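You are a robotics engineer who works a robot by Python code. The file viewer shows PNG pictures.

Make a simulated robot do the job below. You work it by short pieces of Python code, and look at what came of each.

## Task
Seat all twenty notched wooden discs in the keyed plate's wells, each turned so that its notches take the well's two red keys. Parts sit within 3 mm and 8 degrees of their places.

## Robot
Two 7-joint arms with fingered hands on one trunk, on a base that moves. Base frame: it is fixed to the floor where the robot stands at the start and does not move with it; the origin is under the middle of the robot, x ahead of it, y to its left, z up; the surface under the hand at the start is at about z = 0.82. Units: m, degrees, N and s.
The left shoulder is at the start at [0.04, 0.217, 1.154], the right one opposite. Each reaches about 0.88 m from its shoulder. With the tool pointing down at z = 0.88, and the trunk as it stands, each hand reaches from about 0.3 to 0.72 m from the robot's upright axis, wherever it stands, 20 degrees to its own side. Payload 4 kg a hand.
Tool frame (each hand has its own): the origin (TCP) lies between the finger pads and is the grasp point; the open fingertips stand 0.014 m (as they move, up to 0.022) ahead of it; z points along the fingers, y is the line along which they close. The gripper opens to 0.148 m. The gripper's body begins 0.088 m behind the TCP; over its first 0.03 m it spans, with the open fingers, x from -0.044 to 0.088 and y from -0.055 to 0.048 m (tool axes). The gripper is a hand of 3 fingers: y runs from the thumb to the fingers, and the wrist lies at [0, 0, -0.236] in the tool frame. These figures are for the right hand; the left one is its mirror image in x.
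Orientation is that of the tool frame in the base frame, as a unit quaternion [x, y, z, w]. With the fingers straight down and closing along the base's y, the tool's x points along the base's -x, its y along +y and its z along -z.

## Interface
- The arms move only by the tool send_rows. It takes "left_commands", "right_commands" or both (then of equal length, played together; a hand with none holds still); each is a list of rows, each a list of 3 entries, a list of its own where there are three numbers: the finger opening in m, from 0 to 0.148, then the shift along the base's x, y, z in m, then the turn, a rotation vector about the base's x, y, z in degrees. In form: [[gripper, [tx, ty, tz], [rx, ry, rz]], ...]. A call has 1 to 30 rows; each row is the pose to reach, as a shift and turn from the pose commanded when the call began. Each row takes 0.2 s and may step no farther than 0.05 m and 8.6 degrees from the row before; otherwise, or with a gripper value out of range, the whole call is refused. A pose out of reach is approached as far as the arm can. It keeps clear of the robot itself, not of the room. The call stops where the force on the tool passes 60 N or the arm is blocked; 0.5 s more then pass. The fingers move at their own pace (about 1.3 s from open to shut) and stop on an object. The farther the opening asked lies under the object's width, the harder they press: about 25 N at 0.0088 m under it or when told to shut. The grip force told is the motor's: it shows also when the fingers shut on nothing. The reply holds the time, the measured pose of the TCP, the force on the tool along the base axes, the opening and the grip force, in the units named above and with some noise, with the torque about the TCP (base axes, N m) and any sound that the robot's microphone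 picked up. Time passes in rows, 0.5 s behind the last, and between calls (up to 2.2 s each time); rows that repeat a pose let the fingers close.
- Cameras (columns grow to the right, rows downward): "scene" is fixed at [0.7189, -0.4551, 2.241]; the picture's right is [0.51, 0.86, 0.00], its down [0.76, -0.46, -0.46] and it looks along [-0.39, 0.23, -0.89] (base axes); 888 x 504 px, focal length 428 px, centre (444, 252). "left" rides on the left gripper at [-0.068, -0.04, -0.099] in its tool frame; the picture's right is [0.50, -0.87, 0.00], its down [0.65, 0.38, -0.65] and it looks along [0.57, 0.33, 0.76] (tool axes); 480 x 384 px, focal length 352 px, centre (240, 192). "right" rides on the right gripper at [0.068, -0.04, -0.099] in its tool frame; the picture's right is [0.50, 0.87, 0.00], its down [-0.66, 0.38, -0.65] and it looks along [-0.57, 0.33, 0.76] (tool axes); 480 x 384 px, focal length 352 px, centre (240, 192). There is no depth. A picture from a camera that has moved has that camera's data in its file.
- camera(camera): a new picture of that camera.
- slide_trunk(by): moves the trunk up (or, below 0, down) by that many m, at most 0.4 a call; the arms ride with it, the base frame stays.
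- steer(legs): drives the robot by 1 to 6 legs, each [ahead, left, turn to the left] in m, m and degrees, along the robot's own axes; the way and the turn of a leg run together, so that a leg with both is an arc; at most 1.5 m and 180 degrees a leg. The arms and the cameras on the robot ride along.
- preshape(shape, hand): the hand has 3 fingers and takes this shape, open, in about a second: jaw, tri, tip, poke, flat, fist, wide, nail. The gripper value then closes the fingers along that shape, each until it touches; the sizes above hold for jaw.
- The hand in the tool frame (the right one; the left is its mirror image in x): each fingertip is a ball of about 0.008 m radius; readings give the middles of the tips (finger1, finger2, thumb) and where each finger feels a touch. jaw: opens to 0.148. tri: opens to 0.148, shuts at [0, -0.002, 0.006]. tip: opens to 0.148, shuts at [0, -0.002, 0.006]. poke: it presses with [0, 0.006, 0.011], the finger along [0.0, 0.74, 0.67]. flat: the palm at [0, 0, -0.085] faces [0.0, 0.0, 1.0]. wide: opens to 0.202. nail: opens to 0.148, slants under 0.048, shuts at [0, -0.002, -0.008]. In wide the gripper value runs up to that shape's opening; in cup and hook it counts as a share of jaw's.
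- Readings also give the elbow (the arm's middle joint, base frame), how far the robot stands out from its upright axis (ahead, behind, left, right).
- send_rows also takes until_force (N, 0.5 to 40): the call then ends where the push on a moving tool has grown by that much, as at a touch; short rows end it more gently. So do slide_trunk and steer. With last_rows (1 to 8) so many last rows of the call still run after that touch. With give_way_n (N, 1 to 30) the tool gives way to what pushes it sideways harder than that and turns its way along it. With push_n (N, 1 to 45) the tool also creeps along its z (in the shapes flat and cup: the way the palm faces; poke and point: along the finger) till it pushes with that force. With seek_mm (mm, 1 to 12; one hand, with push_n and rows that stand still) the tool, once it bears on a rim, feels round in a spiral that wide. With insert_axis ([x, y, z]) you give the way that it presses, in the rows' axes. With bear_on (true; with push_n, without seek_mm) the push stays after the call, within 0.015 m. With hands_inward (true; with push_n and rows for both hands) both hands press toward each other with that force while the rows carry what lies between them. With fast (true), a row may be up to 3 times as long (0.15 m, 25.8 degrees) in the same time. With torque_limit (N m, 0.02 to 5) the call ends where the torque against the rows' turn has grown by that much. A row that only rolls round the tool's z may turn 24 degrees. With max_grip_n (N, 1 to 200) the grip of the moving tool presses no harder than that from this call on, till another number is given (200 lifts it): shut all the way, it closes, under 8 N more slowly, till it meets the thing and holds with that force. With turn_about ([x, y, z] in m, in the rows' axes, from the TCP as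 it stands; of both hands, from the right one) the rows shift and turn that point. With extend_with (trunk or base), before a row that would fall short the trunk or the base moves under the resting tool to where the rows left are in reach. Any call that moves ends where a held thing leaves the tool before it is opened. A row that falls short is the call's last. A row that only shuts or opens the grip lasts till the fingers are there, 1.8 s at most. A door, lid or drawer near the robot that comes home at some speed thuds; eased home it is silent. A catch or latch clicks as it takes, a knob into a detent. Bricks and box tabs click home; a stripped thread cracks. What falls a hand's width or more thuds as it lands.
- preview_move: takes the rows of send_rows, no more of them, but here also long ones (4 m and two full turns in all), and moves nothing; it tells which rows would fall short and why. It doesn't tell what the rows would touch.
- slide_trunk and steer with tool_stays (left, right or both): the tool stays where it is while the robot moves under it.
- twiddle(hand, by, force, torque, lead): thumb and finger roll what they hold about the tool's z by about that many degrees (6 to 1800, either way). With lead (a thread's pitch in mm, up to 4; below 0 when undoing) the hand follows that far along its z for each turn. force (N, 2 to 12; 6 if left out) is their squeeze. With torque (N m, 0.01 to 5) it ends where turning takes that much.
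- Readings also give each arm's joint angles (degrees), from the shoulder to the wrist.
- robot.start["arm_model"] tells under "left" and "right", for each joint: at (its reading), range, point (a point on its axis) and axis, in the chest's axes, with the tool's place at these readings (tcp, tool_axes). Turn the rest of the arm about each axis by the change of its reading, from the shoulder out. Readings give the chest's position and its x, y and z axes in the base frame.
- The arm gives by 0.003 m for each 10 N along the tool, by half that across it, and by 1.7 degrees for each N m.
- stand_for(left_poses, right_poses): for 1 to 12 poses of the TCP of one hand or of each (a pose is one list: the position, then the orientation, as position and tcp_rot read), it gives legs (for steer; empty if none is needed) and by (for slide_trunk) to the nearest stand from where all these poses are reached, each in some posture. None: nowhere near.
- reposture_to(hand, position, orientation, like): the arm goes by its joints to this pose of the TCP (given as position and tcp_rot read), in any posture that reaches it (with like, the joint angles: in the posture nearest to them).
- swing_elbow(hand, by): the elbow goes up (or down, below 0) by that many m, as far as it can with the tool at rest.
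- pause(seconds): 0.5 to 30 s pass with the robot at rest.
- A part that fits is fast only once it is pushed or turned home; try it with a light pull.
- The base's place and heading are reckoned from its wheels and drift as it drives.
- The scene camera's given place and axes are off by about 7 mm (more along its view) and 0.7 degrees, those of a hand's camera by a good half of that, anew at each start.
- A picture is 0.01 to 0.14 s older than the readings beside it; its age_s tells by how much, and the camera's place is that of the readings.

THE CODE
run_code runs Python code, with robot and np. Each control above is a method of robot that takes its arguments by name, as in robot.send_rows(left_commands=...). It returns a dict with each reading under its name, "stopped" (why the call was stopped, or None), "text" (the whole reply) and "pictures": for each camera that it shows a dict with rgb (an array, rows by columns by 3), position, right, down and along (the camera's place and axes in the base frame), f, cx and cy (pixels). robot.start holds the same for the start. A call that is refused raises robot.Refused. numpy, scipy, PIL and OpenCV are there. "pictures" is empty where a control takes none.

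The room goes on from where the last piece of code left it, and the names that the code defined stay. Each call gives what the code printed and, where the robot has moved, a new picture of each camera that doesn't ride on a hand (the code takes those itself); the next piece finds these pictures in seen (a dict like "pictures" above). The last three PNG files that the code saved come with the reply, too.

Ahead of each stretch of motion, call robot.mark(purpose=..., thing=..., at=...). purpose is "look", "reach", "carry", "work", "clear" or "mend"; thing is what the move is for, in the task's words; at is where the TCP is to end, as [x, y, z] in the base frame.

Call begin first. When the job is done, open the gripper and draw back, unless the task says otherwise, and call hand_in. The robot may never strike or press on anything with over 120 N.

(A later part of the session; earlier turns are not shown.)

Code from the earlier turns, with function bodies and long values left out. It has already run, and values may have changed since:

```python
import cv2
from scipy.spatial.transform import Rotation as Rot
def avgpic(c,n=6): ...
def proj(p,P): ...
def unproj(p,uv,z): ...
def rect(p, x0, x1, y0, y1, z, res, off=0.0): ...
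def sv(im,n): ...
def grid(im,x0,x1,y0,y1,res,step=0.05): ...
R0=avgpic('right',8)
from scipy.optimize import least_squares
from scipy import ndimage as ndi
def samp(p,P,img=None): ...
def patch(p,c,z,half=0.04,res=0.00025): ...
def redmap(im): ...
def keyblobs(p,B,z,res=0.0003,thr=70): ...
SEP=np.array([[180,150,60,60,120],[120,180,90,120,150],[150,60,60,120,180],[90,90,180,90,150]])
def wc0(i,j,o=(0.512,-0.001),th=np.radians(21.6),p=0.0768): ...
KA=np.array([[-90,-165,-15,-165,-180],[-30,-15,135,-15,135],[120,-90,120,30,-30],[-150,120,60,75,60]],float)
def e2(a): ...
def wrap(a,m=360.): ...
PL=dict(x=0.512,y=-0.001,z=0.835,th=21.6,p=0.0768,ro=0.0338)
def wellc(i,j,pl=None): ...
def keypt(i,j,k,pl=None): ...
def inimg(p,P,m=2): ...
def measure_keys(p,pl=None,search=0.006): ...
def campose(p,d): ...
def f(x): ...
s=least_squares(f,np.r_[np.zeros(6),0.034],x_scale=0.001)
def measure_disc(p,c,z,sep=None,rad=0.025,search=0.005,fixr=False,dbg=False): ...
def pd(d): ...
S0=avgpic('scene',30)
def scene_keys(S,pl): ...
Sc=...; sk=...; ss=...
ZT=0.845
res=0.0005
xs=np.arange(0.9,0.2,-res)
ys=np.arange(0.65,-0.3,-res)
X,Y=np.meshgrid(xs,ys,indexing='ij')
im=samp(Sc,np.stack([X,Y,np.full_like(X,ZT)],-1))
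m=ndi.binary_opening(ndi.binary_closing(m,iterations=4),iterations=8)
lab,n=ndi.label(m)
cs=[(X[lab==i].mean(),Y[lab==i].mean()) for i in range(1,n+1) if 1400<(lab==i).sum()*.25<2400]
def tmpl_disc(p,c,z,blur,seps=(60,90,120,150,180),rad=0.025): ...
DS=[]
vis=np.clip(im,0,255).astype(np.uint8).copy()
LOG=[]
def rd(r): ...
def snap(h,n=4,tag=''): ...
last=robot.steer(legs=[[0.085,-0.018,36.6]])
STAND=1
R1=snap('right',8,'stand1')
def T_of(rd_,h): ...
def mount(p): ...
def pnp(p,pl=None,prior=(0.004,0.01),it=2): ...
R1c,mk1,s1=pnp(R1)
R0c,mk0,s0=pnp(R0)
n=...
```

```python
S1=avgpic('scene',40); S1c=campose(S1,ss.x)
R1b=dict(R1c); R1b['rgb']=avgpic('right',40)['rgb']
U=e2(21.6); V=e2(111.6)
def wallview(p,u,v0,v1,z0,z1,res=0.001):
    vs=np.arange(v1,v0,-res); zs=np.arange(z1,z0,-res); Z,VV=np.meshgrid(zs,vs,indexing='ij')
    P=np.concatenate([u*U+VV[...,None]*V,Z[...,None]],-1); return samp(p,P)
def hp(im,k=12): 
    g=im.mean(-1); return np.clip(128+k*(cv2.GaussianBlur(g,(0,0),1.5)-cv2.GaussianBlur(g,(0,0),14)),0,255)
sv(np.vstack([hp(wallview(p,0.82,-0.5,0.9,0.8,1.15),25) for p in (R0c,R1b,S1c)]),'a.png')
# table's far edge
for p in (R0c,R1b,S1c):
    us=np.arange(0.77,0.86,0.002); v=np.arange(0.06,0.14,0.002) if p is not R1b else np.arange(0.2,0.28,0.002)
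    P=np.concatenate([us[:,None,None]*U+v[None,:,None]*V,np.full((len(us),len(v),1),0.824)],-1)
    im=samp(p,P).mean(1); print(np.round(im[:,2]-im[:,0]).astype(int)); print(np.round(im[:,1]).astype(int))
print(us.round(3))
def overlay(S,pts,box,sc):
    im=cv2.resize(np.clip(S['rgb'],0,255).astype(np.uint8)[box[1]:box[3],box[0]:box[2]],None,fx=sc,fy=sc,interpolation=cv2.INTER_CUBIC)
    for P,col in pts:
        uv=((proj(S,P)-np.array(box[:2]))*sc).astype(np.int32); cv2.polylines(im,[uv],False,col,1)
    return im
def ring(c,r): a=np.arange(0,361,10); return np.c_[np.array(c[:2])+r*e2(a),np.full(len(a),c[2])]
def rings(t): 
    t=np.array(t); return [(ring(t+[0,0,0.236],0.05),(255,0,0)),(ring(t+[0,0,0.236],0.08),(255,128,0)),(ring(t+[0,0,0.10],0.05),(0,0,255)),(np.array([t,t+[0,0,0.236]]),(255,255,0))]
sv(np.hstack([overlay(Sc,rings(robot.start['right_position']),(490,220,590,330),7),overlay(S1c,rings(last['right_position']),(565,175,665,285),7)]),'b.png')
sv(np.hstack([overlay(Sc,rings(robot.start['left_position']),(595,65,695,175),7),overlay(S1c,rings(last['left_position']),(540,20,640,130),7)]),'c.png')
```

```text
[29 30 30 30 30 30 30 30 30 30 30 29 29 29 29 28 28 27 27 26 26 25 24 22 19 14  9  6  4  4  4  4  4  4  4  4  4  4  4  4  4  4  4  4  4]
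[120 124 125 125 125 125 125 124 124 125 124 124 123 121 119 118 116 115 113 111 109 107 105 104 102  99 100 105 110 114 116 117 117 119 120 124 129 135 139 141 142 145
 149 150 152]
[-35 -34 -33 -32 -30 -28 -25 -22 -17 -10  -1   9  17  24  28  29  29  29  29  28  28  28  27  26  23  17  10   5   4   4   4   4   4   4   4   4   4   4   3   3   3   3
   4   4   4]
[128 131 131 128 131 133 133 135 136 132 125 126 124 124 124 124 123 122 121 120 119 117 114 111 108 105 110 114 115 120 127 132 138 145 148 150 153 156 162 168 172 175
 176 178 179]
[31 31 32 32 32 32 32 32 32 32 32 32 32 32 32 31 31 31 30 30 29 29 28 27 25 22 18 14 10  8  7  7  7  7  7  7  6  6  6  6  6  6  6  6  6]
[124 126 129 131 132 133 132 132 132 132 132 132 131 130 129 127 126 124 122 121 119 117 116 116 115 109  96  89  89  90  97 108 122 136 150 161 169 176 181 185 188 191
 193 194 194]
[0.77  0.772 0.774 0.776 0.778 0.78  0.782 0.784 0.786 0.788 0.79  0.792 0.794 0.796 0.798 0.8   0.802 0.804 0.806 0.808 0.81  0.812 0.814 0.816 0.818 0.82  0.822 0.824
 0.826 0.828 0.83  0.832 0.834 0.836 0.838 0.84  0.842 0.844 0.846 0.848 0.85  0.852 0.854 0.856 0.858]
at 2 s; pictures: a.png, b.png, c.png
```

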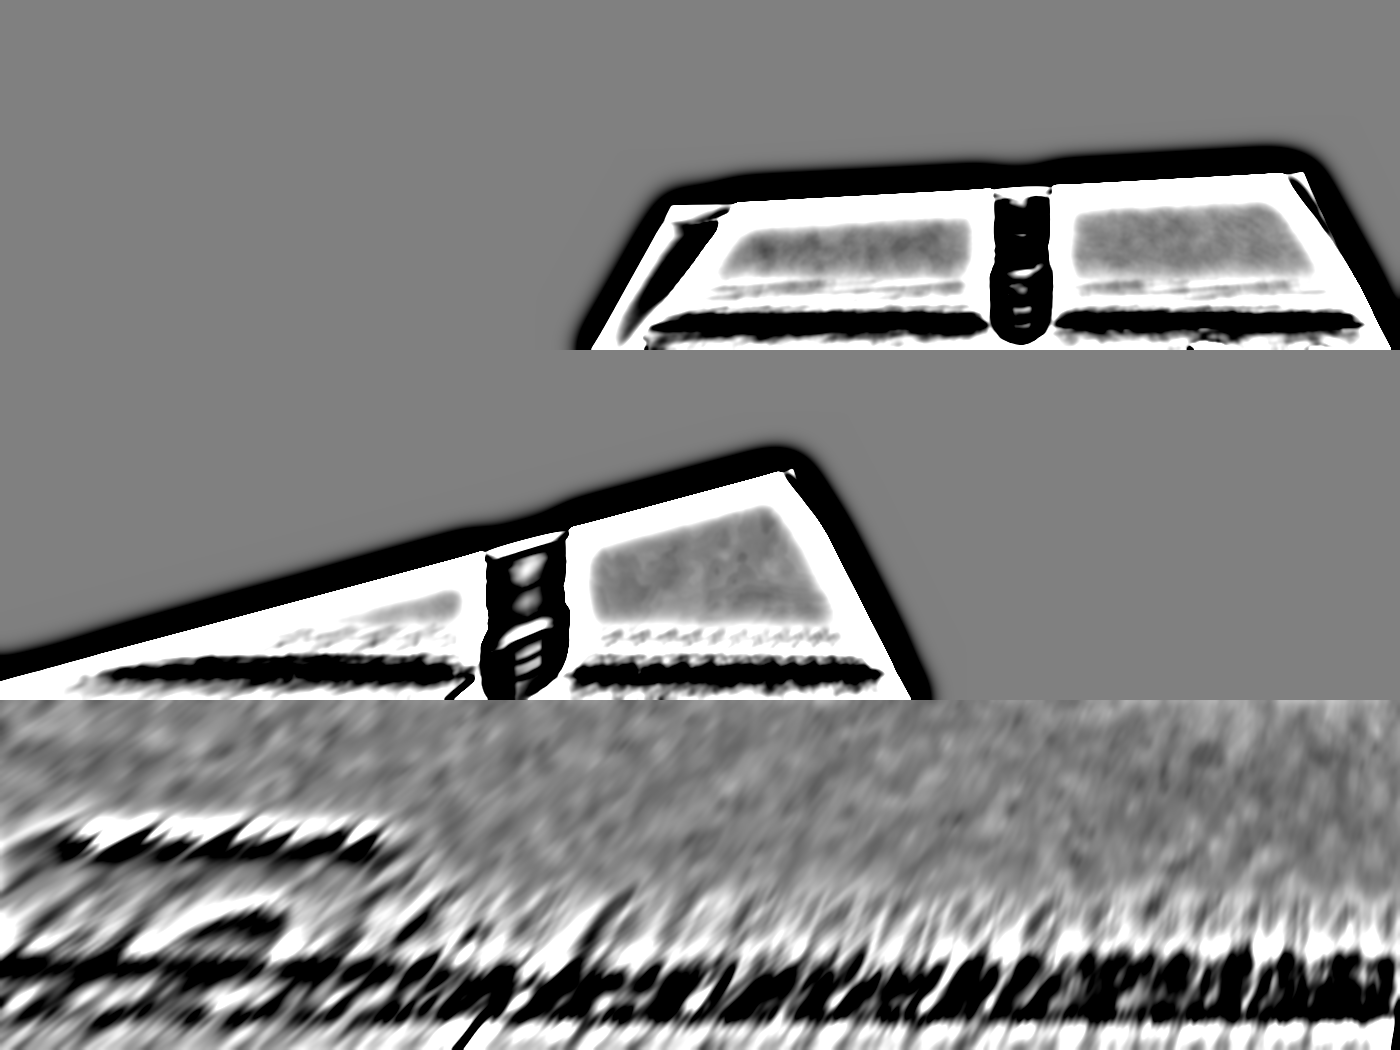

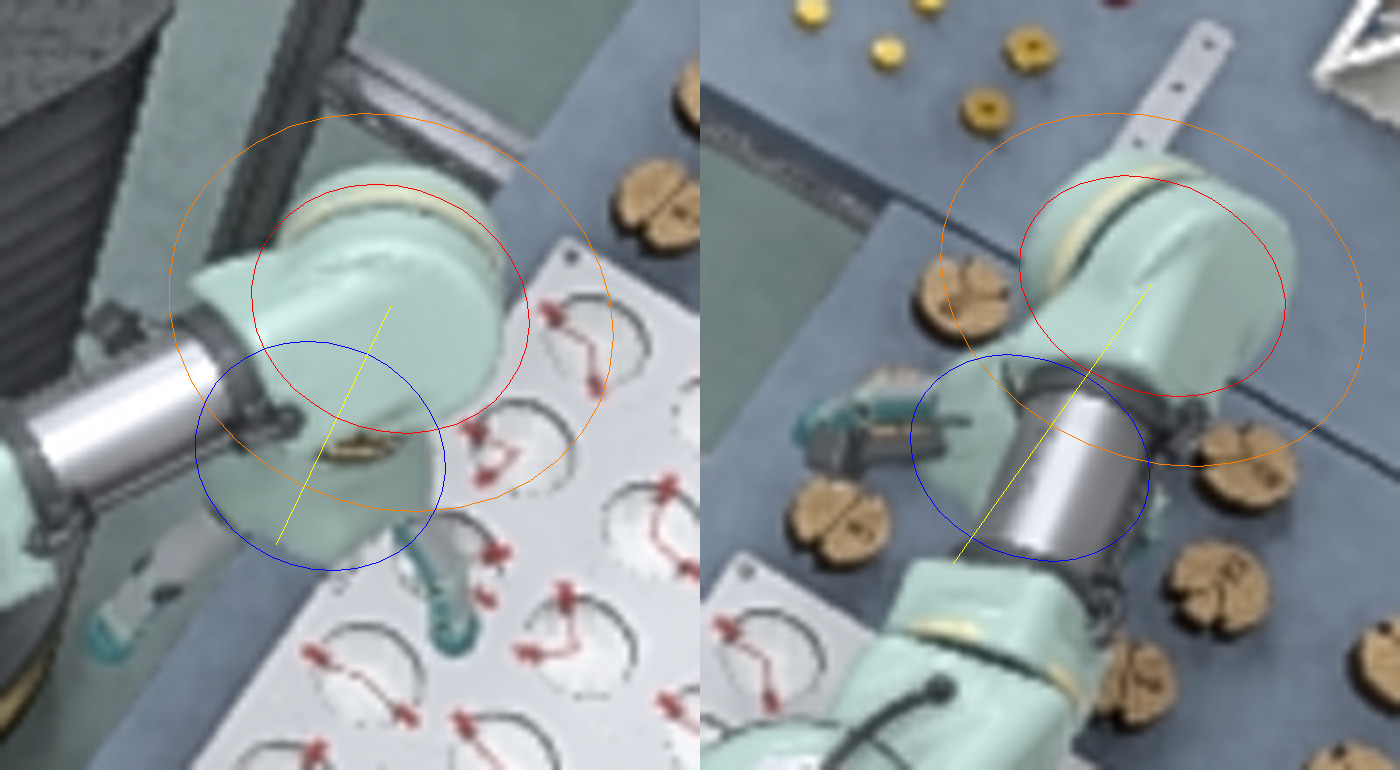

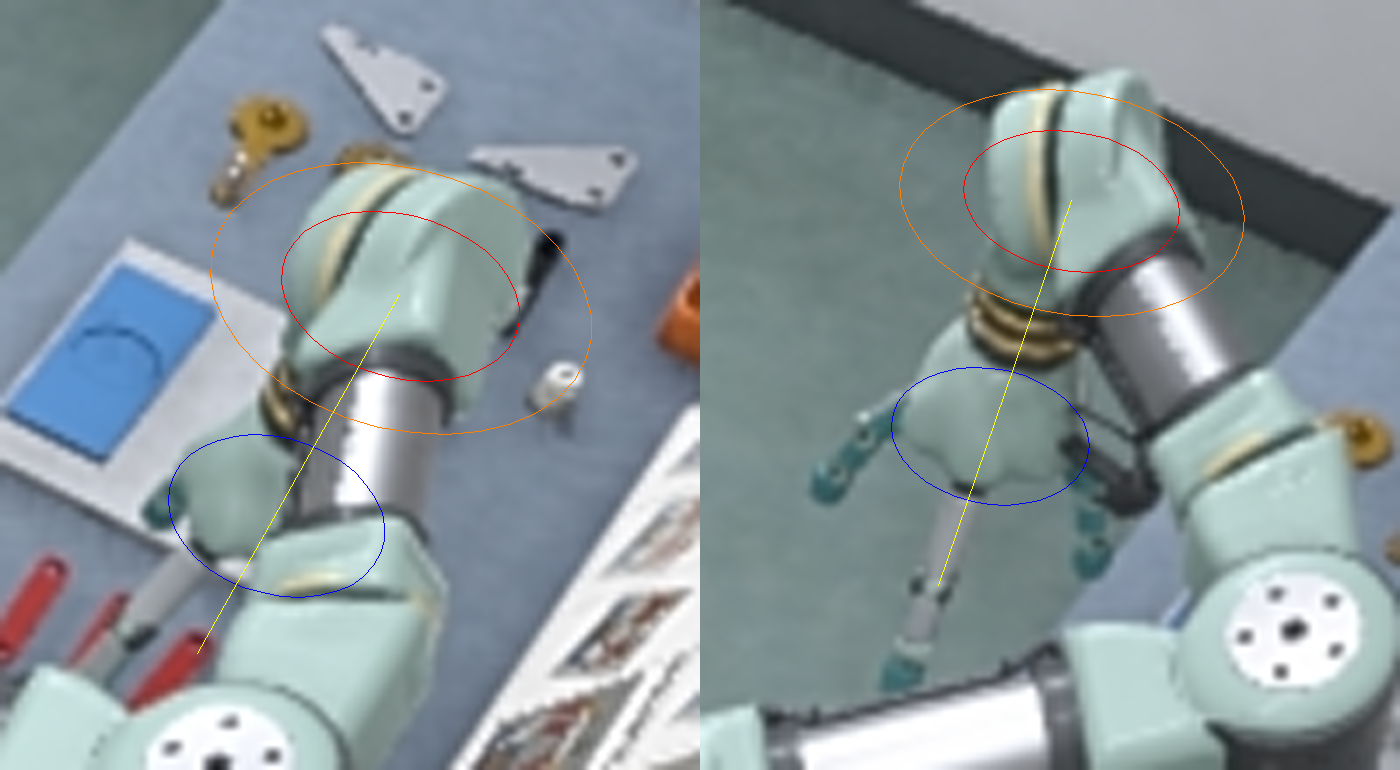

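```python
import random,math
DS[19]['sep']=90; DS[19]['a']=58.
for n,d in enumerate(DS):
    d['c']=unproj(Sc,proj(Sc,np.r_[d['c'],0.845]),0.8425)[:2]
    m=measure_disc(R0c if d['c'][1]<0.1 else R1c,d['c'],0.8425,sep=d['sep'],rad=0.0253)
    if m and abs(wrap(m['a']-d['a'],180 if d['sep']==180 else 360))<15: d['c']=m['c']; d['a']=m['a']
    print(n,d['c'].round(4),d['sep'],round(d['a'],1),m is not None)
SH={'right':np.array([0.0871,0.0117])+0.039*e2(36.6)-0.217*e2(126.6),'left':np.array([0.0871,0.0117])+0.039*e2(6.6)+0.217*e2(96.6)}
def fore_az(h,P):
    d=np.asarray(P)-SH[h]; D=min(np.hypot(*d),0.63); a=np.degrees(np.arctan2(d[1],d[0]))
    b=np.degrees(np.arccos(np.clip((0.277**2+D*D-0.355**2)/(2*0.277*D),-1,1)))
    return a+b if h=='right' else a-b
def j7(h,P,psi): return 56.8+fore_az(h,P)-psi if h=='right' else -(56.8-fore_az(h,P)+psi)
def camaz(h,psi): return psi+210 if h=='right' else psi-30
def fingers(c,psi,r): return np.asarray(c)+r*e2(np.asarray(psi)[...,None]+np.array([30,150,270]))
PS={'right':np.arange(-90,330,3.),'left':np.arange(-330,90,3.)}
def pen_pose(h,c,psi,others,ropen):
    pen=np.zeros(len(psi))
    pen+=np.where(np.abs(j7(h,c,psi))>145,1e3,0)
    room=0.817-np.asarray(c)@U; ext=0.079*np.cos(np.radians(camaz(h,psi)-21.6))+0.025
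    pen+=np.where(room-ext<0.02,1e3,0)
    if len(others):
        F=fingers(c,psi,ropen); gap=np.linalg.norm(F[:,:,None,:]-np.array(others)[None,None],axis=-1).min((1,2))-0.025-0.011
        pen+=np.clip(0.007-gap,0,None)*1500+np.where(gap<0.003,50,0)
    return pen
def pen_notch(d,psi):
    m=np.min([np.abs(wrap(psi+30-d['a']-k*d['sep'],120)) for k in (0,1)],0)
    return np.where(m<25,1e3,0)+np.clip(30-m,0,None)*0.3
def mcost(dist,dpsi): return np.maximum(dist/0.04+4,np.abs(dpsi)/8)+0.25*(dist/0.04+np.abs(dpsi)/8)
def evalseq(h,seq,p0,psi0,table,seated,full=False):
    ps=PS[h]; table=set(table); seated=list(seated); cost=np.zeros(1); cur=np.array([psi0]); pos=np.array(p0); back=[]
    for n,w in seq:
        d=DS[n]; table.discard(n); W=wellc(*w)
        oth=[DS[k]['c'] for k in table if np.hypot(*(DS[k]['c']-d['c']))<0.1]
        pk=pen_notch(d,ps)+pen_pose(h,d['c'],ps,oth,0.040); ok=pk<900; pp=ps[ok]; pk=pk[ok]
        if not len(pp): return 1e6
        M=cost[:,None]+mcost(np.hypot(*(d['c']-pos)),pp[None]-cur[:,None]); bi=M.argmin(0); c1=M.min(0)+pk
        per=180 if d['sep']==180 else 360; D0=wrap(PL['th']+KA[w]-d['a'],per)
        Ds=[D0,D0-np.sign(D0)*per]
        oth=[wellc(*k) for k in seated if abs(k[0]-w[0])+abs(k[1]-w[1])==1]
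        cur=np.concatenate([pp+D for D in Ds])
        cost=np.concatenate([c1+mcost(np.hypot(*(W-d['c'])),D) for D in Ds])+pen_pose(h,W,cur,oth,0.038)
        if np.hypot(*(W-SH[h]))>0.605: cost=cost+100
        back.append((np.tile(bi,2),np.tile(pp,2),cur)); pos=W; seated.append(w)
    if not full: return cost.min()
    k=int(cost.argmin()); out=[]
    for (n,w),(bi,pp,cu) in zip(seq[::-1],back[::-1]):
        out.append((n,w,float(pp[k]),round(float(cu[k]),1))); k=bi[k]
    return cost.min(),out[::-1]
RD=[n for n,d in enumerate(DS) if d['c'][1]<0.1]; LD=[n for n in range(20) if n not in RD]
def total(st):
    sr=[(n,st['w'][n]) for n in st['r']]; sl=[(n,st['w'][n]) for n in st['l']]
    return evalseq('right',sr,(0.4545,0.272),36.6,range(20),[])+evalseq('left',sl,(0.25,0.55),-60,LD,[w for n,w in sr])
def anneal(seed,N=3500):
    rnd=random.Random(seed); w={}
    for sp in (60,90,120,150,180):
        ws=sorted([(i,j) for i in range(4) for j in range(5) if SEP[i,j]==sp],key=lambda x:x[1]); ds=sorted([n for n in range(20) if DS[n]['sep']==sp],key=lambda n:DS[n]['c'][1])
        w.update(zip(ds,ws))
    st=dict(w=w,r=RD[:],l=LD[:]); c=total(st); best=(c,st)
    for it in range(N):
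        T=6*(1-it/N)**2+0.1; s2=dict(w=dict(st['w']),r=st['r'][:],l=st['l'][:]); x=rnd.random()
        if x<0.3:
            a=rnd.randrange(20); b=rnd.choice([n for n in range(20) if n!=a and DS[n]['sep']==DS[a]['sep']]); s2['w'][a],s2['w'][b]=s2['w'][b],s2['w'][a]
        else:
            L=s2[rnd.choice('rl')]; a,b=rnd.sample(range(len(L)),2)
            if x<0.65: L[a],L[b]=L[b],L[a]
            else: L.insert(b,L.pop(a))
        c2=total(s2)
        if c2<c or rnd.random()<math.exp((c-c2)/T): st,c=s2,c2
        if c<best[0]: best=(c,st)
    return best
import time; t0=time.time()
res_=[anneal(k,2500) for k in range(2)]; print([round(r[0],1) for r in res_],time.time()-t0)
ST=min(res_,key=lambda r:r[0])[1]
sr=[(n,ST['w'][n]) for n in ST['r']]; sl=[(n,ST['w'][n]) for n in ST['l']]
PR=evalseq('right',sr,(0.4545,0.272),36.6,range(20),[],True); PLf=evalseq('left',sl,(0.25,0.55),-60,LD,[w for n,w in sr],True)
for P in (PR,PLf):
    print(P[0])
    for x in P[1]: print(x,DS[x[0]]['sep'])
```

```text
0 [ 0.8325 -0.0929] 120 148.6 True
1 [0.8016 0.002 ] 120 71.7 True
code7:103: RuntimeWarning: invalid value encountered in divide
  dk=np.clip(base-Lm,0,0.6*base)/base
2 [ 0.7696 -0.1667] 180 -122.0 True
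3 [ 0.7046 -0.0738] 60 70.9 True
4 [ 0.6654 -0.1989] 150 80.0 False
5 [ 0.6396 -0.1333] 120 69.9 True
6 [0.6152 0.4868] 150 13.4 True
7 [ 0.6136 -0.0674] 120 14.0 True
8 [ 0.5867 -0.2349] 150 168.0 False
9 [0.5763 0.5626] 150 177.5 True
10 [ 0.553  -0.1354] 90 81.0 True
11 [0.506  0.4301] 180 127.1 True
12 [0.4921 0.5092] 60 -104.5 True
13 [0.444  0.5736] 90 144.4 True
14 [0.4273 0.4027] 180 138.8 True
15 [0.4012 0.4684] 60 0.8 True
16 [0.3669 0.5385] 90 159.0 True
17 [0.3562 0.3646] 180 103.8 True
18 [0.3213 0.4369] 60 -42.8 True
19 [0.2838 0.5149] 90 60.1 True
[np.float64(590.1), np.float64(586.2)] 82.74133372306824
277.7934212820249
(7, (1, 0), 57.0, 34.6) 120
(4, (2, 0), 12.0, 73.6) 150
(0, (0, 4), 30.0, 83.0) 120
(8, (0, 1), 81.0, 129.6) 150
(5, (1, 3), 129.0, 65.7) 120
(3, (2, 2), 72.0, 142.7) 60
(2, (0, 0), 117.0, 170.6) 180
(10, (3, 0), 111.0, 261.6) 90
(1, (2, 3), 243.0, 222.9) 120
308.4476985015183
(19, (3, 3), -60.0, -23.5) 90
(12, (0, 3), -45.0, -83.9) 60
(14, (2, 4), -102.0, -69.2) 180
(16, (1, 2), -69.0, -71.4) 90
(15, (0, 2), -63.0, -57.2) 60
(17, (3, 2), -75.0, -97.2) 180
(13, (3, 1), -75.0, -77.8) 90
(6, (3, 4), -75.0, -6.8) 150
(9, (1, 4), -21.0, -41.9) 150
(18, (2, 1), -42.0, -67.6) 60
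(11, (1, 1), -54.0, 5.5) 180
at 2 s; pictures: none, as the robot has not moved
```

```python
RREF=Rot.from_quat([0,1,0,0])
def Rpsi(psi): return Rot.from_euler('z',psi,degrees=True)*RREF
PSI={'right':36.6,'left':36.6}
def cur(h):
    t,R=T_of(last,h); M=(R*RREF.inv()).as_matrix()
    psi=np.degrees(np.arctan2(M[1,0]-M[0,1],M[0,0]+M[1,1])); psi=PSI[h]+wrap(psi-PSI[h])
    tilt=(R*Rpsi(psi).inv()).as_rotvec(degrees=True)
    return t,float(psi),tilt
def timed(Q,v0=0.35,v1=0.2,vmax=0.042,wmax=8.2):
    """Q: dense (x,y,z,psi) curve -> rows that ease in and out"""
    d=np.diff(Q,axis=0); ds=np.maximum(np.linalg.norm(d[:,:3],axis=1)/vmax,np.abs(d[:,3])/wmax); S=np.r_[0,np.cumsum(ds+1e-9)]
    for n in range(1,200):
        k=np.arange(n); v=np.minimum(1,np.minimum(v0+0.3*k,v1+0.25*(n-1-k)))
        if v.sum()>=S[-1]: break
    s=np.cumsum(v)*S[-1]/v.sum()
    return np.stack([np.interp(s,S,Q[:,c]) for c in range(4)],1)
def arch(P0,psi0,P1,psi1,za,zb,hgt=0.02):
    P0=np.array(P0,float);P1=np.array(P1,float); za=max(za,P0[2]); zb=max(zb,P1[2])
    t=np.linspace(0,1,300)[:,None]; zc=max(zb,min(za,zb+0.03))+hgt/0.75
    c=[np.r_[P0[:2],za,psi0],np.r_[P0[:2],max(zc,za-0.02),psi0],np.r_[P1[:2],zc,psi1],np.r_[P1[:2],zb,psi1]]
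    Bz=(1-t)**3*c[0]+3*t*(1-t)**2*c[1]+3*t*t*(1-t)*c[2]+t**3*c[3]
    return np.vstack([np.linspace(np.r_[P0,psi0],c[0],20),Bz,np.linspace(c[3],np.r_[P1,psi1],20)])
def torows(h,W,g,P0,psi0,tiltfix=None):
    rows=[]; g=np.broadcast_to(g,len(W))
    for k,(w,gg) in enumerate(zip(W,g)):
        R=Rot.from_euler('z',w[3]-psi0,degrees=True)
        if tiltfix is not None: R=R*Rot.from_rotvec(np.array(tiltfix)*(k+1)/len(W),degrees=True)
        rows.append([round(float(gg),4),[round(float(x),5) for x in w[:3]-P0],[round(float(x),3) for x in R.as_rotvec(degrees=True)]])
    return rows
def show(h):
    t,psi,tilt=cur(h)
    print('t=%.1f %s pos'%(last['t'],h),t.round(4),'psi %.1f'%psi,'tilt',tilt[:2].round(2),'F',last[h+'_contact_force'],'w',last[h+'_gripper_width'],'gf',last[h+'_grasp_force'],'j',last[h+'_joint angles'],'stop:',last['stopped'])
def send(h,rows,psi1,**kw):
    global last
    last=robot.send_rows(**{h+'_commands':rows},**kw); PSI[h]=psi1; show(h); return last
h='right'; P0,psi0,_=cur(h); tgt=np.r_[DS[7]['c'],0.895]
W=timed(arch(P0,psi0,tgt,57,P0[2],0.91,0.02)); print(len(W)); print(W.round(3))
rows=torows(h,W,np.linspace(0.148,0.066,len(W)+1)[1:],P0,psi0)
pv=robot.preview_move(right_commands=rows); print(pv['text'])
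```

```text
13
[[ 0.459  0.262  1.04  37.005]
 [ 0.47   0.239  1.031 38.404]
 [ 0.486  0.204  1.021 40.481]
 [ 0.503  0.168  1.011 42.676]
 [ 0.52   0.132  1.001 44.872]
 [ 0.537  0.096  0.991 47.063]
 [ 0.554  0.06   0.98  49.247]
 [ 0.571  0.025  0.968 51.415]
 [ 0.587 -0.011  0.954 53.552]
 [ 0.602 -0.043  0.938 55.512]
 [ 0.612 -0.064  0.921 56.766]
 [ 0.614 -0.067  0.903 57.   ]
 [ 0.614 -0.067  0.895 57.   ]]
every row is in reach
right fingertips at the last pose, as now bent (base frame): [[0.541, -0.106, 0.89], [0.618, 0.013, 0.89], [0.682, -0.113, 0.89]]
at 2 s; pictures: scene
```

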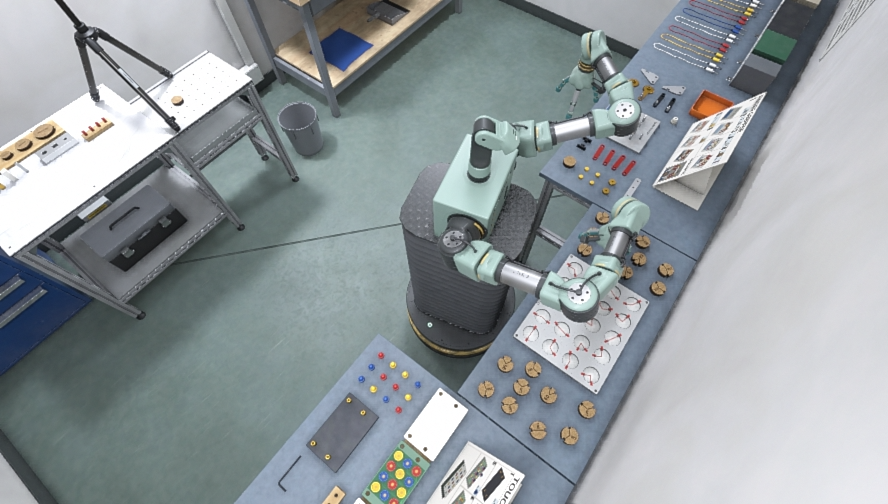

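```python
robot.mark(purpose='reach',thing='notched wooden disc (120)',at=[float(x) for x in np.r_[DS[7]['c'],0.85]])
send(h,rows,57); print(last['text']); print(last['pictures'].keys())
R2=snap('right',6,'hover7'); print([np.round(v,4) for v in mount(R2)])
sv(cv2.resize(R2['rgb'],None,fx=2.5,fy=2.5,interpolation=cv2.INTER_CUBIC),'a.png')
R2c,mk2,s2=pnp(R2); print(len(mk2),s2.x[:3]*1e3,np.degrees(s2.x[3:]),(s2.fun[:-6]*0.12).round(2))
print(pd(measure_disc(R2c,DS[7]['c'],0.8425,sep=120,rad=0.0253)))
```

```text
t=6.1 right pos [ 0.6136 -0.0661  0.8973] psi 56.9 tilt [0.05 0.16] F [-0.2, 0.4, 0.6] w 0.065 gf 0.0 j [93.6, 74.5, -98.1, 122.5, -124.0, 103.2, 85.3] stop: None
t: 6.1
left_position: [-0.0849, 0.5909, 1.0811]
left_tcp_rot: [-0.313, 0.95, -0.001, -0.001]
left_contact_force: [-0.1, 0.4, 0.8]
left_wrist_torque: [-0.03, 0.01, -0.01]
left_gripper_width: 0.1479
left_grasp_force: 0.0
left_shape: jaw
left_fingertips: [[-0.0715, 0.0412, 0.006], [0.0712, 0.0419, 0.0062], [-0.0002, -0.0816, 0.0057]]
left_joint angles: [107.5, 16.2, 69.2, 110.4, -69.5, -121.7, 0.6]
left_elbow: [0.1735, 0.5057, 1.266]
right_position: [0.6136, -0.0661, 0.8973]
right_tcp_rot: [-0.476, 0.879, 0.001, -0.001]
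right_contact_force: [-0.2, 0.4, 0.6]
right_wrist_torque: [-0.01, 0.0, -0.02]
right_gripper_width: 0.065
right_grasp_force: 0.0
right_shape: jaw
right_fingertips: [[0.0346, 0.02, 0.0065], [-0.0364, 0.0196, 0.006], [0.0004, -0.0411, 0.0066]]
right_joint angles: [93.6, 74.5, -98.1, 122.5, -124.0, 103.2, 85.3]
right_elbow: [0.5548, -0.3438, 1.1565]
right joints allow a turn about the tool's z of: [90.0, -260.0]
trunk travel left (down, up): [-0.325, 0.181]
robot x, y, heading: [0.0871, 0.0116, 36.7]
stands out: [0.443, 0.276, 0.623, 0.63]
chest position: [0.0892, 0.0111, 1.1522]
chest axes: [[0.8039, 0.5947, -0.0035], [-0.5947, 0.8039, 0.0002], [0.0029, 0.0019, 1.0]]
dict_keys([])
[array([ 0.0694, -0.0399, -0.1001]), array([0.5007, 0.8656, 0.0009]), array([-0.6547,  0.3794, -0.6538]), array([-0.5662,  0.3269,  0.7567])]
20 [-2.63302701 -0.95938616  0.43274855] [-0.40817894 -0.05150922 -0.32499119] [ 0.03  0.04 -0.   -0.03 -0.03 -0.05 -0.1   0.01  0.05  0.06 -0.05  0.04 -0.05 -0.16  0.06  0.07  0.12  0.01  0.1  -0.08 -0.   -0.01 -0.07  0.11  0.17  0.06 -0.16  0.07
 -0.03 -0.07  0.1   0.08 -0.06 -0.02  0.09 -0.06 -0.09  0.03 -0.07 -0.14]
c=(0.6133,-0.0670) r=25.25 sep=120 a=14.2 da=-0.2 sc=0.59 n=154 rms=0.09
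at 6 s; pictures: scene, a.png
```

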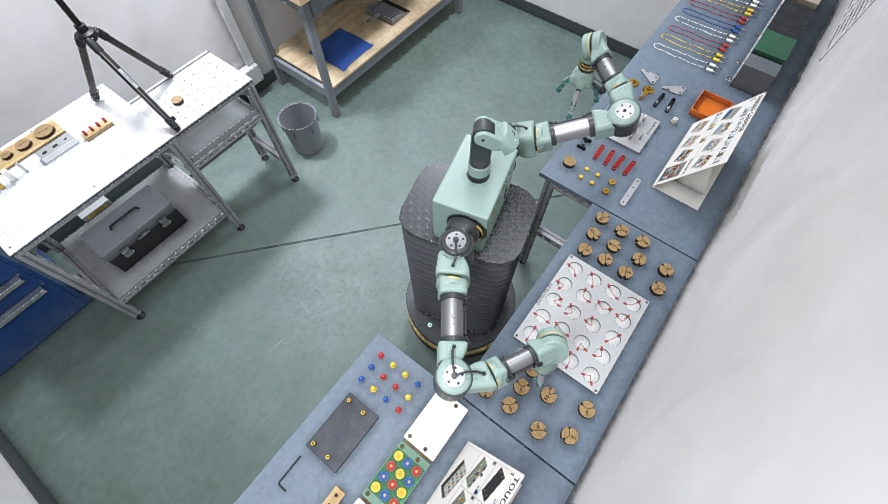

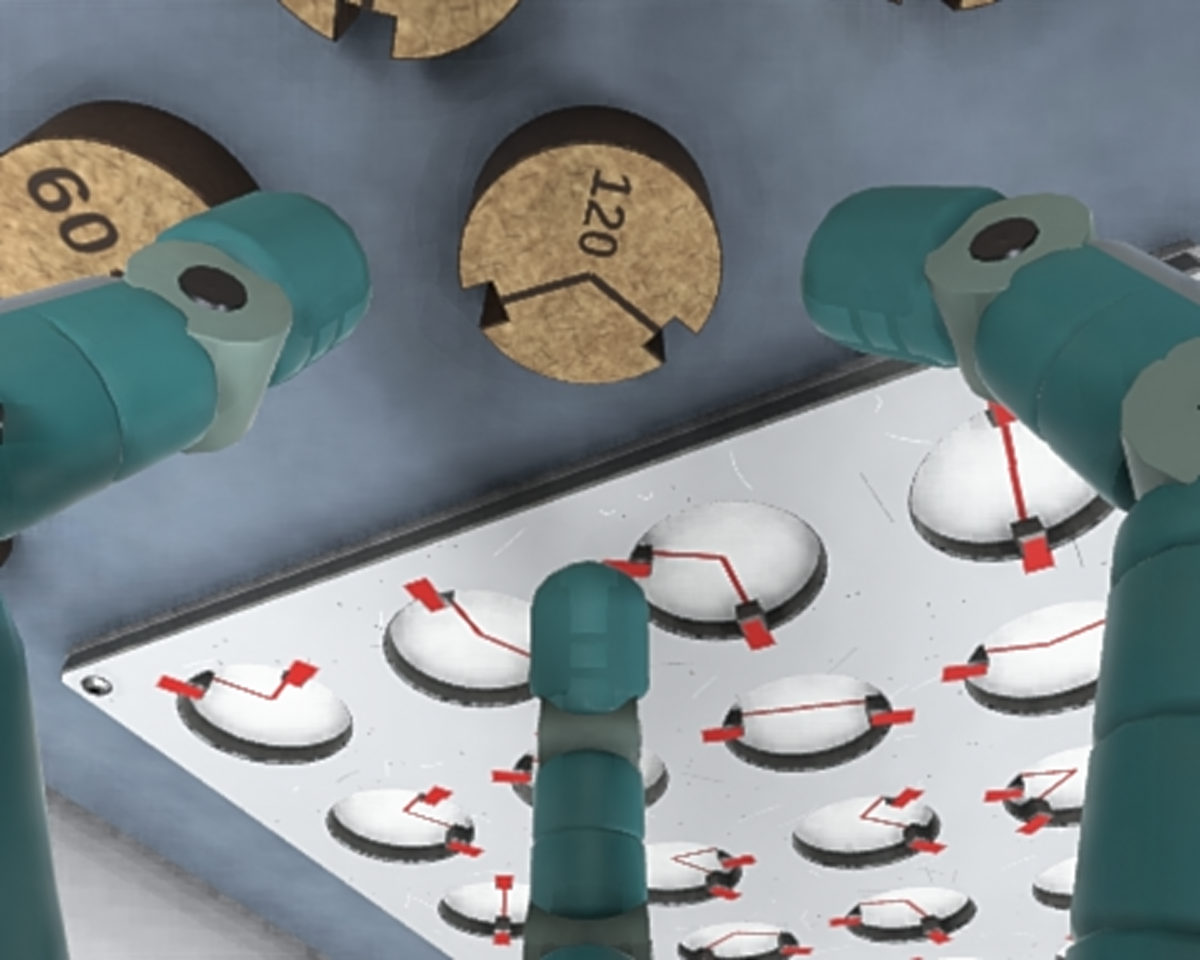

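```python
def camR(p): return np.stack([p['right'],p['down'],p['along']],1)
def ortho(M): u,s,vt=np.linalg.svd(M); return u@vt
def nominal(h):
    sx=1 if h=='right' else -1
    m=[mount(p) for p in LOG if p['hand']==h]
    pos=np.mean([x[0] for x in m],0); R=ortho(np.mean([np.stack(x[1:],1) for x in m],0))
    return pos,R
R0['keys']=mk0; R1['keys']=mk1; R2['keys']=mk2
MN={'right':nominal('right')}
def toolpose_from_cam(p):
    mp,mR=MN[p['hand']]; Rt=ortho(camR(p))@mR.T
    return p['position']-Rt@mp,Rt
def truecam(p,x,noise=None):
    """x: mount correction in tool axes"""
    t,Rt=toolpose_from_cam(p); mp,mR=MN[p['hand']]
    if noise is not None: t=t+noise[:3]; Rt=Rot.from_rotvec(noise[3:]).as_matrix()@Rt
    Rc=Rt@Rot.from_rotvec(x[3:6]).as_matrix()@mR
    q=dict(p); q['position']=t+Rt@(mp+x[:3]); q['right'],q['down'],q['along']=Rc.T
    return q
def keyarr(p,pl):
    I=np.array([[m['i'],m['j'],m['k']] for m in p['keys']]); i,j,k=I.T
    a=pl['th']+KA[i,j]+k*SEP[i,j]
    xy=np.array([pl['x'],pl['y']])+pl['p']*(i[:,None]*e2(pl['th'])+j[:,None]*e2(pl['th']+90))+pl['ro']*e2(a)
    return np.c_[xy,np.full(len(i),pl['z'])],np.array([m['uv'] for m in p['keys']])
def ba(views,sn=(0.0003,0.0015)):
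    def unpack(x):
        pl1=dict(x=x[6],y=x[7],z=x[8],th=x[9],p=x[10],ro=x[11]); pl0=dict(pl1,x=x[6]+x[12],y=x[7]+x[13],th=x[9]+x[14]); return pl0,pl1
    def f(x):
        pls=unpack(x); r=[x[:3]/0.003,x[3:6]/0.006,x[12:14]/0.003,[x[14]/0.3]]
        for n,p in enumerate(views):
            nz=x[15+6*n:21+6*n]; P,uv=keyarr(p,pls[p['stand']])
            r+=[(proj(truecam(p,x[:6],nz),P)-uv).ravel()/0.12,nz[:3]/sn[0],nz[3:]/sn[1]]
        return np.concatenate(r)
    x0=np.r_[np.zeros(6),PL['x'],PL['y'],PL['z'],PL['th'],PL['p'],PL['ro'],0,0,0,np.zeros(6*len(views))]
    s=least_squares(f,x0,x_scale='jac'); C=np.linalg.inv(s.jac.T@s.jac); return s,np.sqrt(np.diag(C)),unpack(s.x)
sb,sd,pls=ba([R0,R1,R2])
print('mount mm',(sb.x[:3]*1e3).round(2),(sd[:3]*1e3).round(2),'deg',np.degrees(sb.x[3:6]).round(2),np.degrees(sd[3:6]).round(2))
print({k:round(v,5) for k,v in pls[1].items()},sd[6:12].round(5)); print('odo',sb.x[12:15]); print((sb.x[15:].reshape(-1,6)*[1e3,1e3,1e3,57.3,57.3,57.3]).round(2))
def draw_tips(p,x,sc=2.5):
    q=truecam(p,x); t,Rt=toolpose_from_cam(p); im=cv2.resize(np.clip(p['rgb'],0,255).astype(np.uint8),None,fx=sc,fy=sc,interpolation=cv2.INTER_CUBIC)
    for f_ in p['rd'][p['hand']+'_fingertips']:
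        P=t+Rt@np.array(f_); d=P-q['position']; D=np.linalg.norm(d); d/=D; a=np.cross(d,[0,0,1.]); a/=np.linalg.norm(a); b=np.cross(d,a)
        E=e2(np.arange(0,361,10)); C=P+0.008*(E[:,:1]*a+E[:,1:]*b)
        cv2.polylines(im,[(proj(q,C)*sc*16).astype(np.int32)],False,(255,255,0),1,cv2.LINE_AA,4); cv2.circle(im,tuple((proj(q,P)*sc).astype(int).tolist()),2,(255,0,0),-1)
    return im
sv(draw_tips(R2,sb.x[:6],3),'a.png'); sv(draw_tips(R1,sb.x[:6],2),'b.png')
```

```text
mount mm [-0.51  2.3  -0.  ] [1.92 2.15 3.  ] deg [ 0.25  0.28 -0.03] [0.05 0.05 0.14]
{'x': np.float64(0.51301), 'y': np.float64(-0.00014), 'z': np.float64(0.8361), 'th': np.float64(21.90685), 'p': np.float64(0.07609), 'ro': np.float64(0.0329)} [0.00195 0.00212 0.00304 0.12777 0.00014 0.00006]
odo [-0.00268204 -0.00037596 -0.24761345]
[[ 0.03  0.   -0.59  0.    0.03  0.02]
 [-0.01  0.01  0.59  0.02 -0.04  0.03]
 [-0.02 -0.01 -0.01 -0.04  0.01 -0.05]]
at 6 s; pictures: a.png, b.png
```

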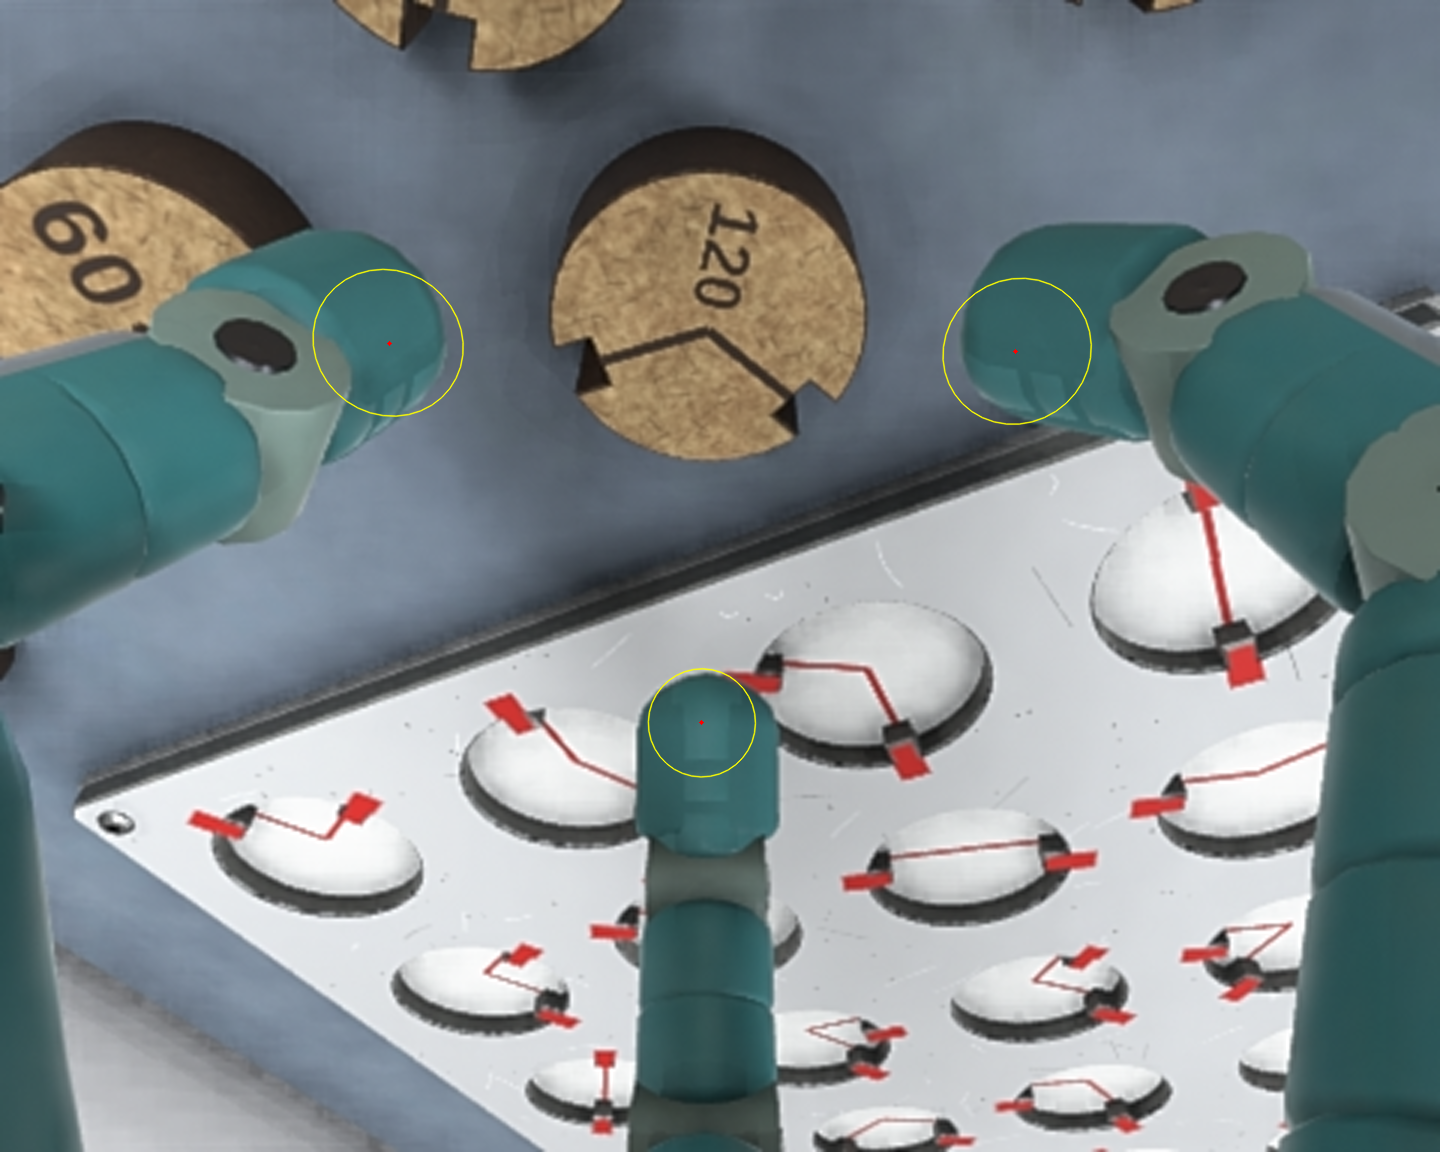

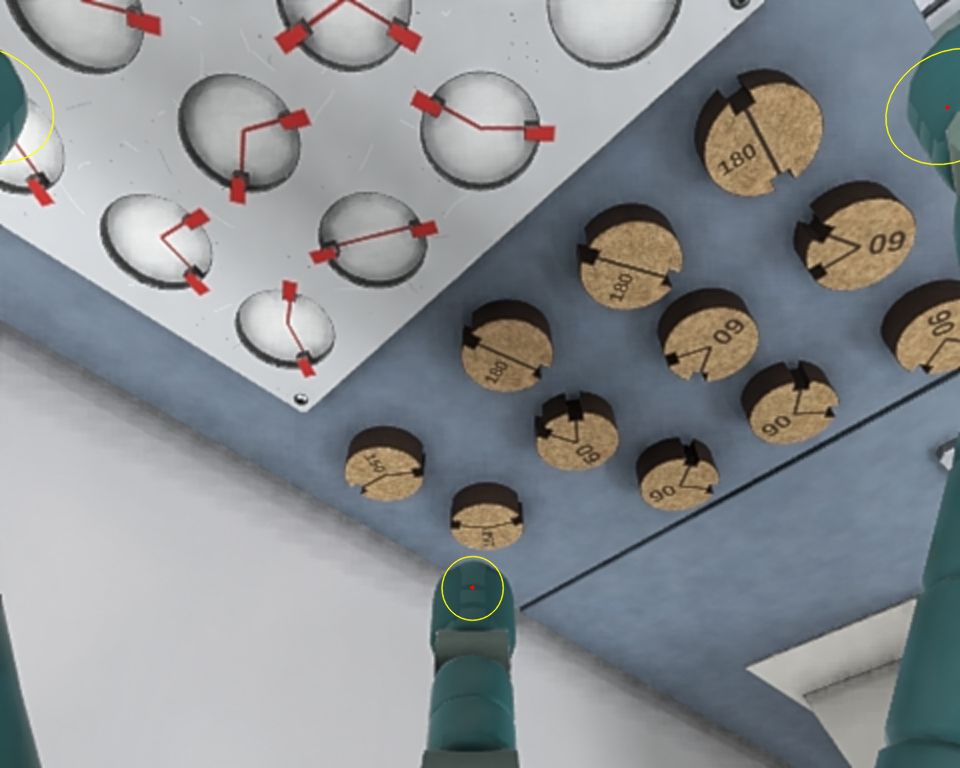

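```python
PLold=dict(PL)
def toplate(c,pl): d=(np.asarray(c[:2])-[pl['x'],pl['y']])*0.076/pl['p']; return np.array([d@e2(pl['th']),d@e2(pl['th']+90)])
def fromplate(q,pl=None): pl=pl or PL; return np.array([pl['x'],pl['y']])+(q[0]*e2(pl['th'])+q[1]*e2(pl['th']+90))*pl['p']/0.076
for d in DS: d['q']=toplate(d['c'],PLold); d['ar']=d['a']-PLold['th']
PL.update({k:float(v) for k,v in pls[1].items()}); PL['p']=0.076; PL['ro']=0.03286
def refresh():
    for d in DS: d['c']=fromplate(d['q']); d['a']=d['ar']+PL['th']
refresh()
XM={'right':sb.x[:6].copy()}
R2c,_,s2=pnp(truecam(R2,XM['right'])); print(s2.x[:3]*1e3,np.degrees(s2.x[3:]))
for dz in (0.006,0.007,0.008,0.009):
    print(dz,pd(measure_disc(R2c,DS[7]['c'],PL['z']+dz,sep=120)))
d=measure_disc(R2c,DS[7]['c'],PL['z']+0.0075,sep=120)
# side profile of the disc, facing the camera
dirc=R2c['position'][:2]-d['c']; dirc/=np.linalg.norm(dirc)
zs=np.arange(0.012,-0.02,-0.0005)
P=np.c_[np.tile(d['c']+d['r']*dirc,(len(zs),1)),PL['z']+zs][None]
print([(round(z*1e3,1),int(v[0]),int(v[2])) for z,v in zip(zs,samp(R2c,P)[0])])
# far wall of well (1,0)
c=wellc(1,0); dirc=c-R2c['position'][:2]; dirc/=np.linalg.norm(dirc); dirc=e2(np.degrees(np.arctan2(dirc[1],dirc[0]))-25)
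zs=np.arange(0.003,-0.009,-0.0004); P=np.c_[np.tile(c+0.0265*dirc,(len(zs),1)),PL['z']+zs][None]
print([(round(z*1e3,1),int(v[1])) for z,v in zip(zs,samp(R2c,P)[0])])
def ann(im,rs,res,ang=()):
    im=np.clip(im,0,255).astype(np.uint8).copy(); n=im.shape[0]//2
    for r in rs:
        for a in range(0,360,6): e=e2(a); cv2.circle(im,(int(round(n-r*e[1]/res)),int(round(n-r*e[0]/res))),1,(0,255,0),-1)
    return im
R0c,_,_=pnp(truecam(R0,XM['right']))
sv(np.hstack([ann(patch(R2c,d['c'],PL['z']+0.0075,0.035,0.0001),[0.025],0.0001),ann(patch(R0c,wellc(0,1),PL['z'],0.035,0.0001),[0.0265],0.0001)]),'a.png')
```

```text
[-0.19131374  0.22833009 -0.13842127] [-0.03736776  0.00724879 -0.04889452]
0.006 c=(0.6136,-0.0642) r=25.22 sep=120 a=14.5 da=-0.2 sc=0.59 n=154 rms=0.09
0.007 c=(0.6136,-0.0647) r=25.06 sep=120 a=14.5 da=-0.2 sc=0.59 n=154 rms=0.09
0.008 c=(0.6136,-0.0652) r=24.89 sep=120 a=14.5 da=-0.2 sc=0.59 n=154 rms=0.09
0.009 c=(0.6135,-0.0657) r=24.73 sep=120 a=14.5 da=-0.2 sc=0.59 n=154 rms=0.09
[(np.float64(12.0), 169, 106), (np.float64(11.5), 172, 109), (np.float64(11.0), 174, 112), (np.float64(10.5), 175, 112), (np.float64(10.0), 173, 113), (np.float64(9.5), 175, 117), (np.float64(9.0), 175, 121), (np.float64(8.5), 153, 105), (np.float64(8.0), 118, 75), (np.float64(7.5), 86, 50), (np.float64(7.0), 72, 42), (np.float64(6.5), 68, 44), (np.float64(6.0), 58, 40), (np.float64(5.5), 52, 35), (np.float64(5.0), 45, 32), (np.float64(4.5), 41, 29), (np.float64(4.0), 40, 29), (np.float64(3.5), 40, 30), (np.float64(3.0), 41, 31), (np.float64(2.5), 42, 32), (np.float64(2.0), 41, 32), (np.float64(1.5), 41, 32), (np.float64(1.0), 40, 31), (np.float64(0.5), 40, 31), (np.float64(-0.0), 39, 30), (np.float64(-0.5), 39, 30), (np.float64(-1.0), 39, 30), (np.float64(-1.5), 38, 30), (np.float64(-2.0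), 38, 29), (np.float64(-2.5), 37, 29), (np.float64(-3.0), 37, 29), (np.float64(-3.5), 36, 28), (np.float64(-4.0), 36, 28), (np.float64(-4.5), 35, 27), (np.float64(-5.0), 34, 27), (np.float64(-5.5), 34, 27), (np.float64(-6.0), 33, 27), (np.float64(-6.5), 33, 27), (np.float64(-7.0), 33, 27), (np.float64(-7.5), 33, 26), (np.float64(-8.0), 32, 26), (np.float64(-8.5), 31, 26), (np.float64(-9.0), 31, 25), (np.float64(-9.5), 30, 25), (np.float64(-10.0), 28, 24), (np.float64(-10.5), 26, 22), (np.float64(-11.0), 26, 24), (np.float64(-11.5), 25, 26), (np.float64(-12.0), 27, 29), (np.float64(-12.5), 35, 39), (np.float64(-13.0), 46, 53), (np.float64(-13.5), 58, 67), (np.float64(-14.0), 67, 78), (np.float64(-14.5), 68, 81), (np.float64(-15.0), 66, 79), (np.float64(-15.5), 65, 79), (np.float64(-16.0), 65, 80), (np.float64(-16.5), 65, 80), (np.float64(-17.0), 66, 81), (np.float64(-17.5), 67, 82), (np.float64(-18.0), 67, 83), (np.float64(-18.5), 68, 84), (np.float64(-19.0), 69, 84), (np.float64(-19.5), 70, 85)]
[(np.float64(3.0), 190), (np.float64(2.6), 191), (np.float64(2.2), 193), (np.float64(1.8), 197), (np.float64(1.4), 206), (np.float64(1.0), 197), (np.float64(0.6), 168), (np.float64(0.2), 132), (np.float64(-0.2), 110), (np.float64(-0.6), 102), (np.float64(-1.0), 83), (np.float64(-1.4), 68), (np.float64(-1.8), 53), (np.float64(-2.2), 48), (np.float64(-2.6), 46), (np.float64(-3.0), 45), (np.float64(-3.4), 46), (np.float64(-3.8), 47), (np.float64(-4.2), 46), (np.float64(-4.6), 43), (np.float64(-5.0), 35), (np.float64(-5.4), 34), (np.float64(-5.8), 37), (np.float64(-6.2), 50), (np.float64(-6.6), 80), (np.float64(-7.0), 109), (np.float64(-7.4), 141), (np.float64(-7.8), 153), (np.float64(-8.2), 162), (np.float64(-8.6), 166)]
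at 6 s; pictures: a.png
```

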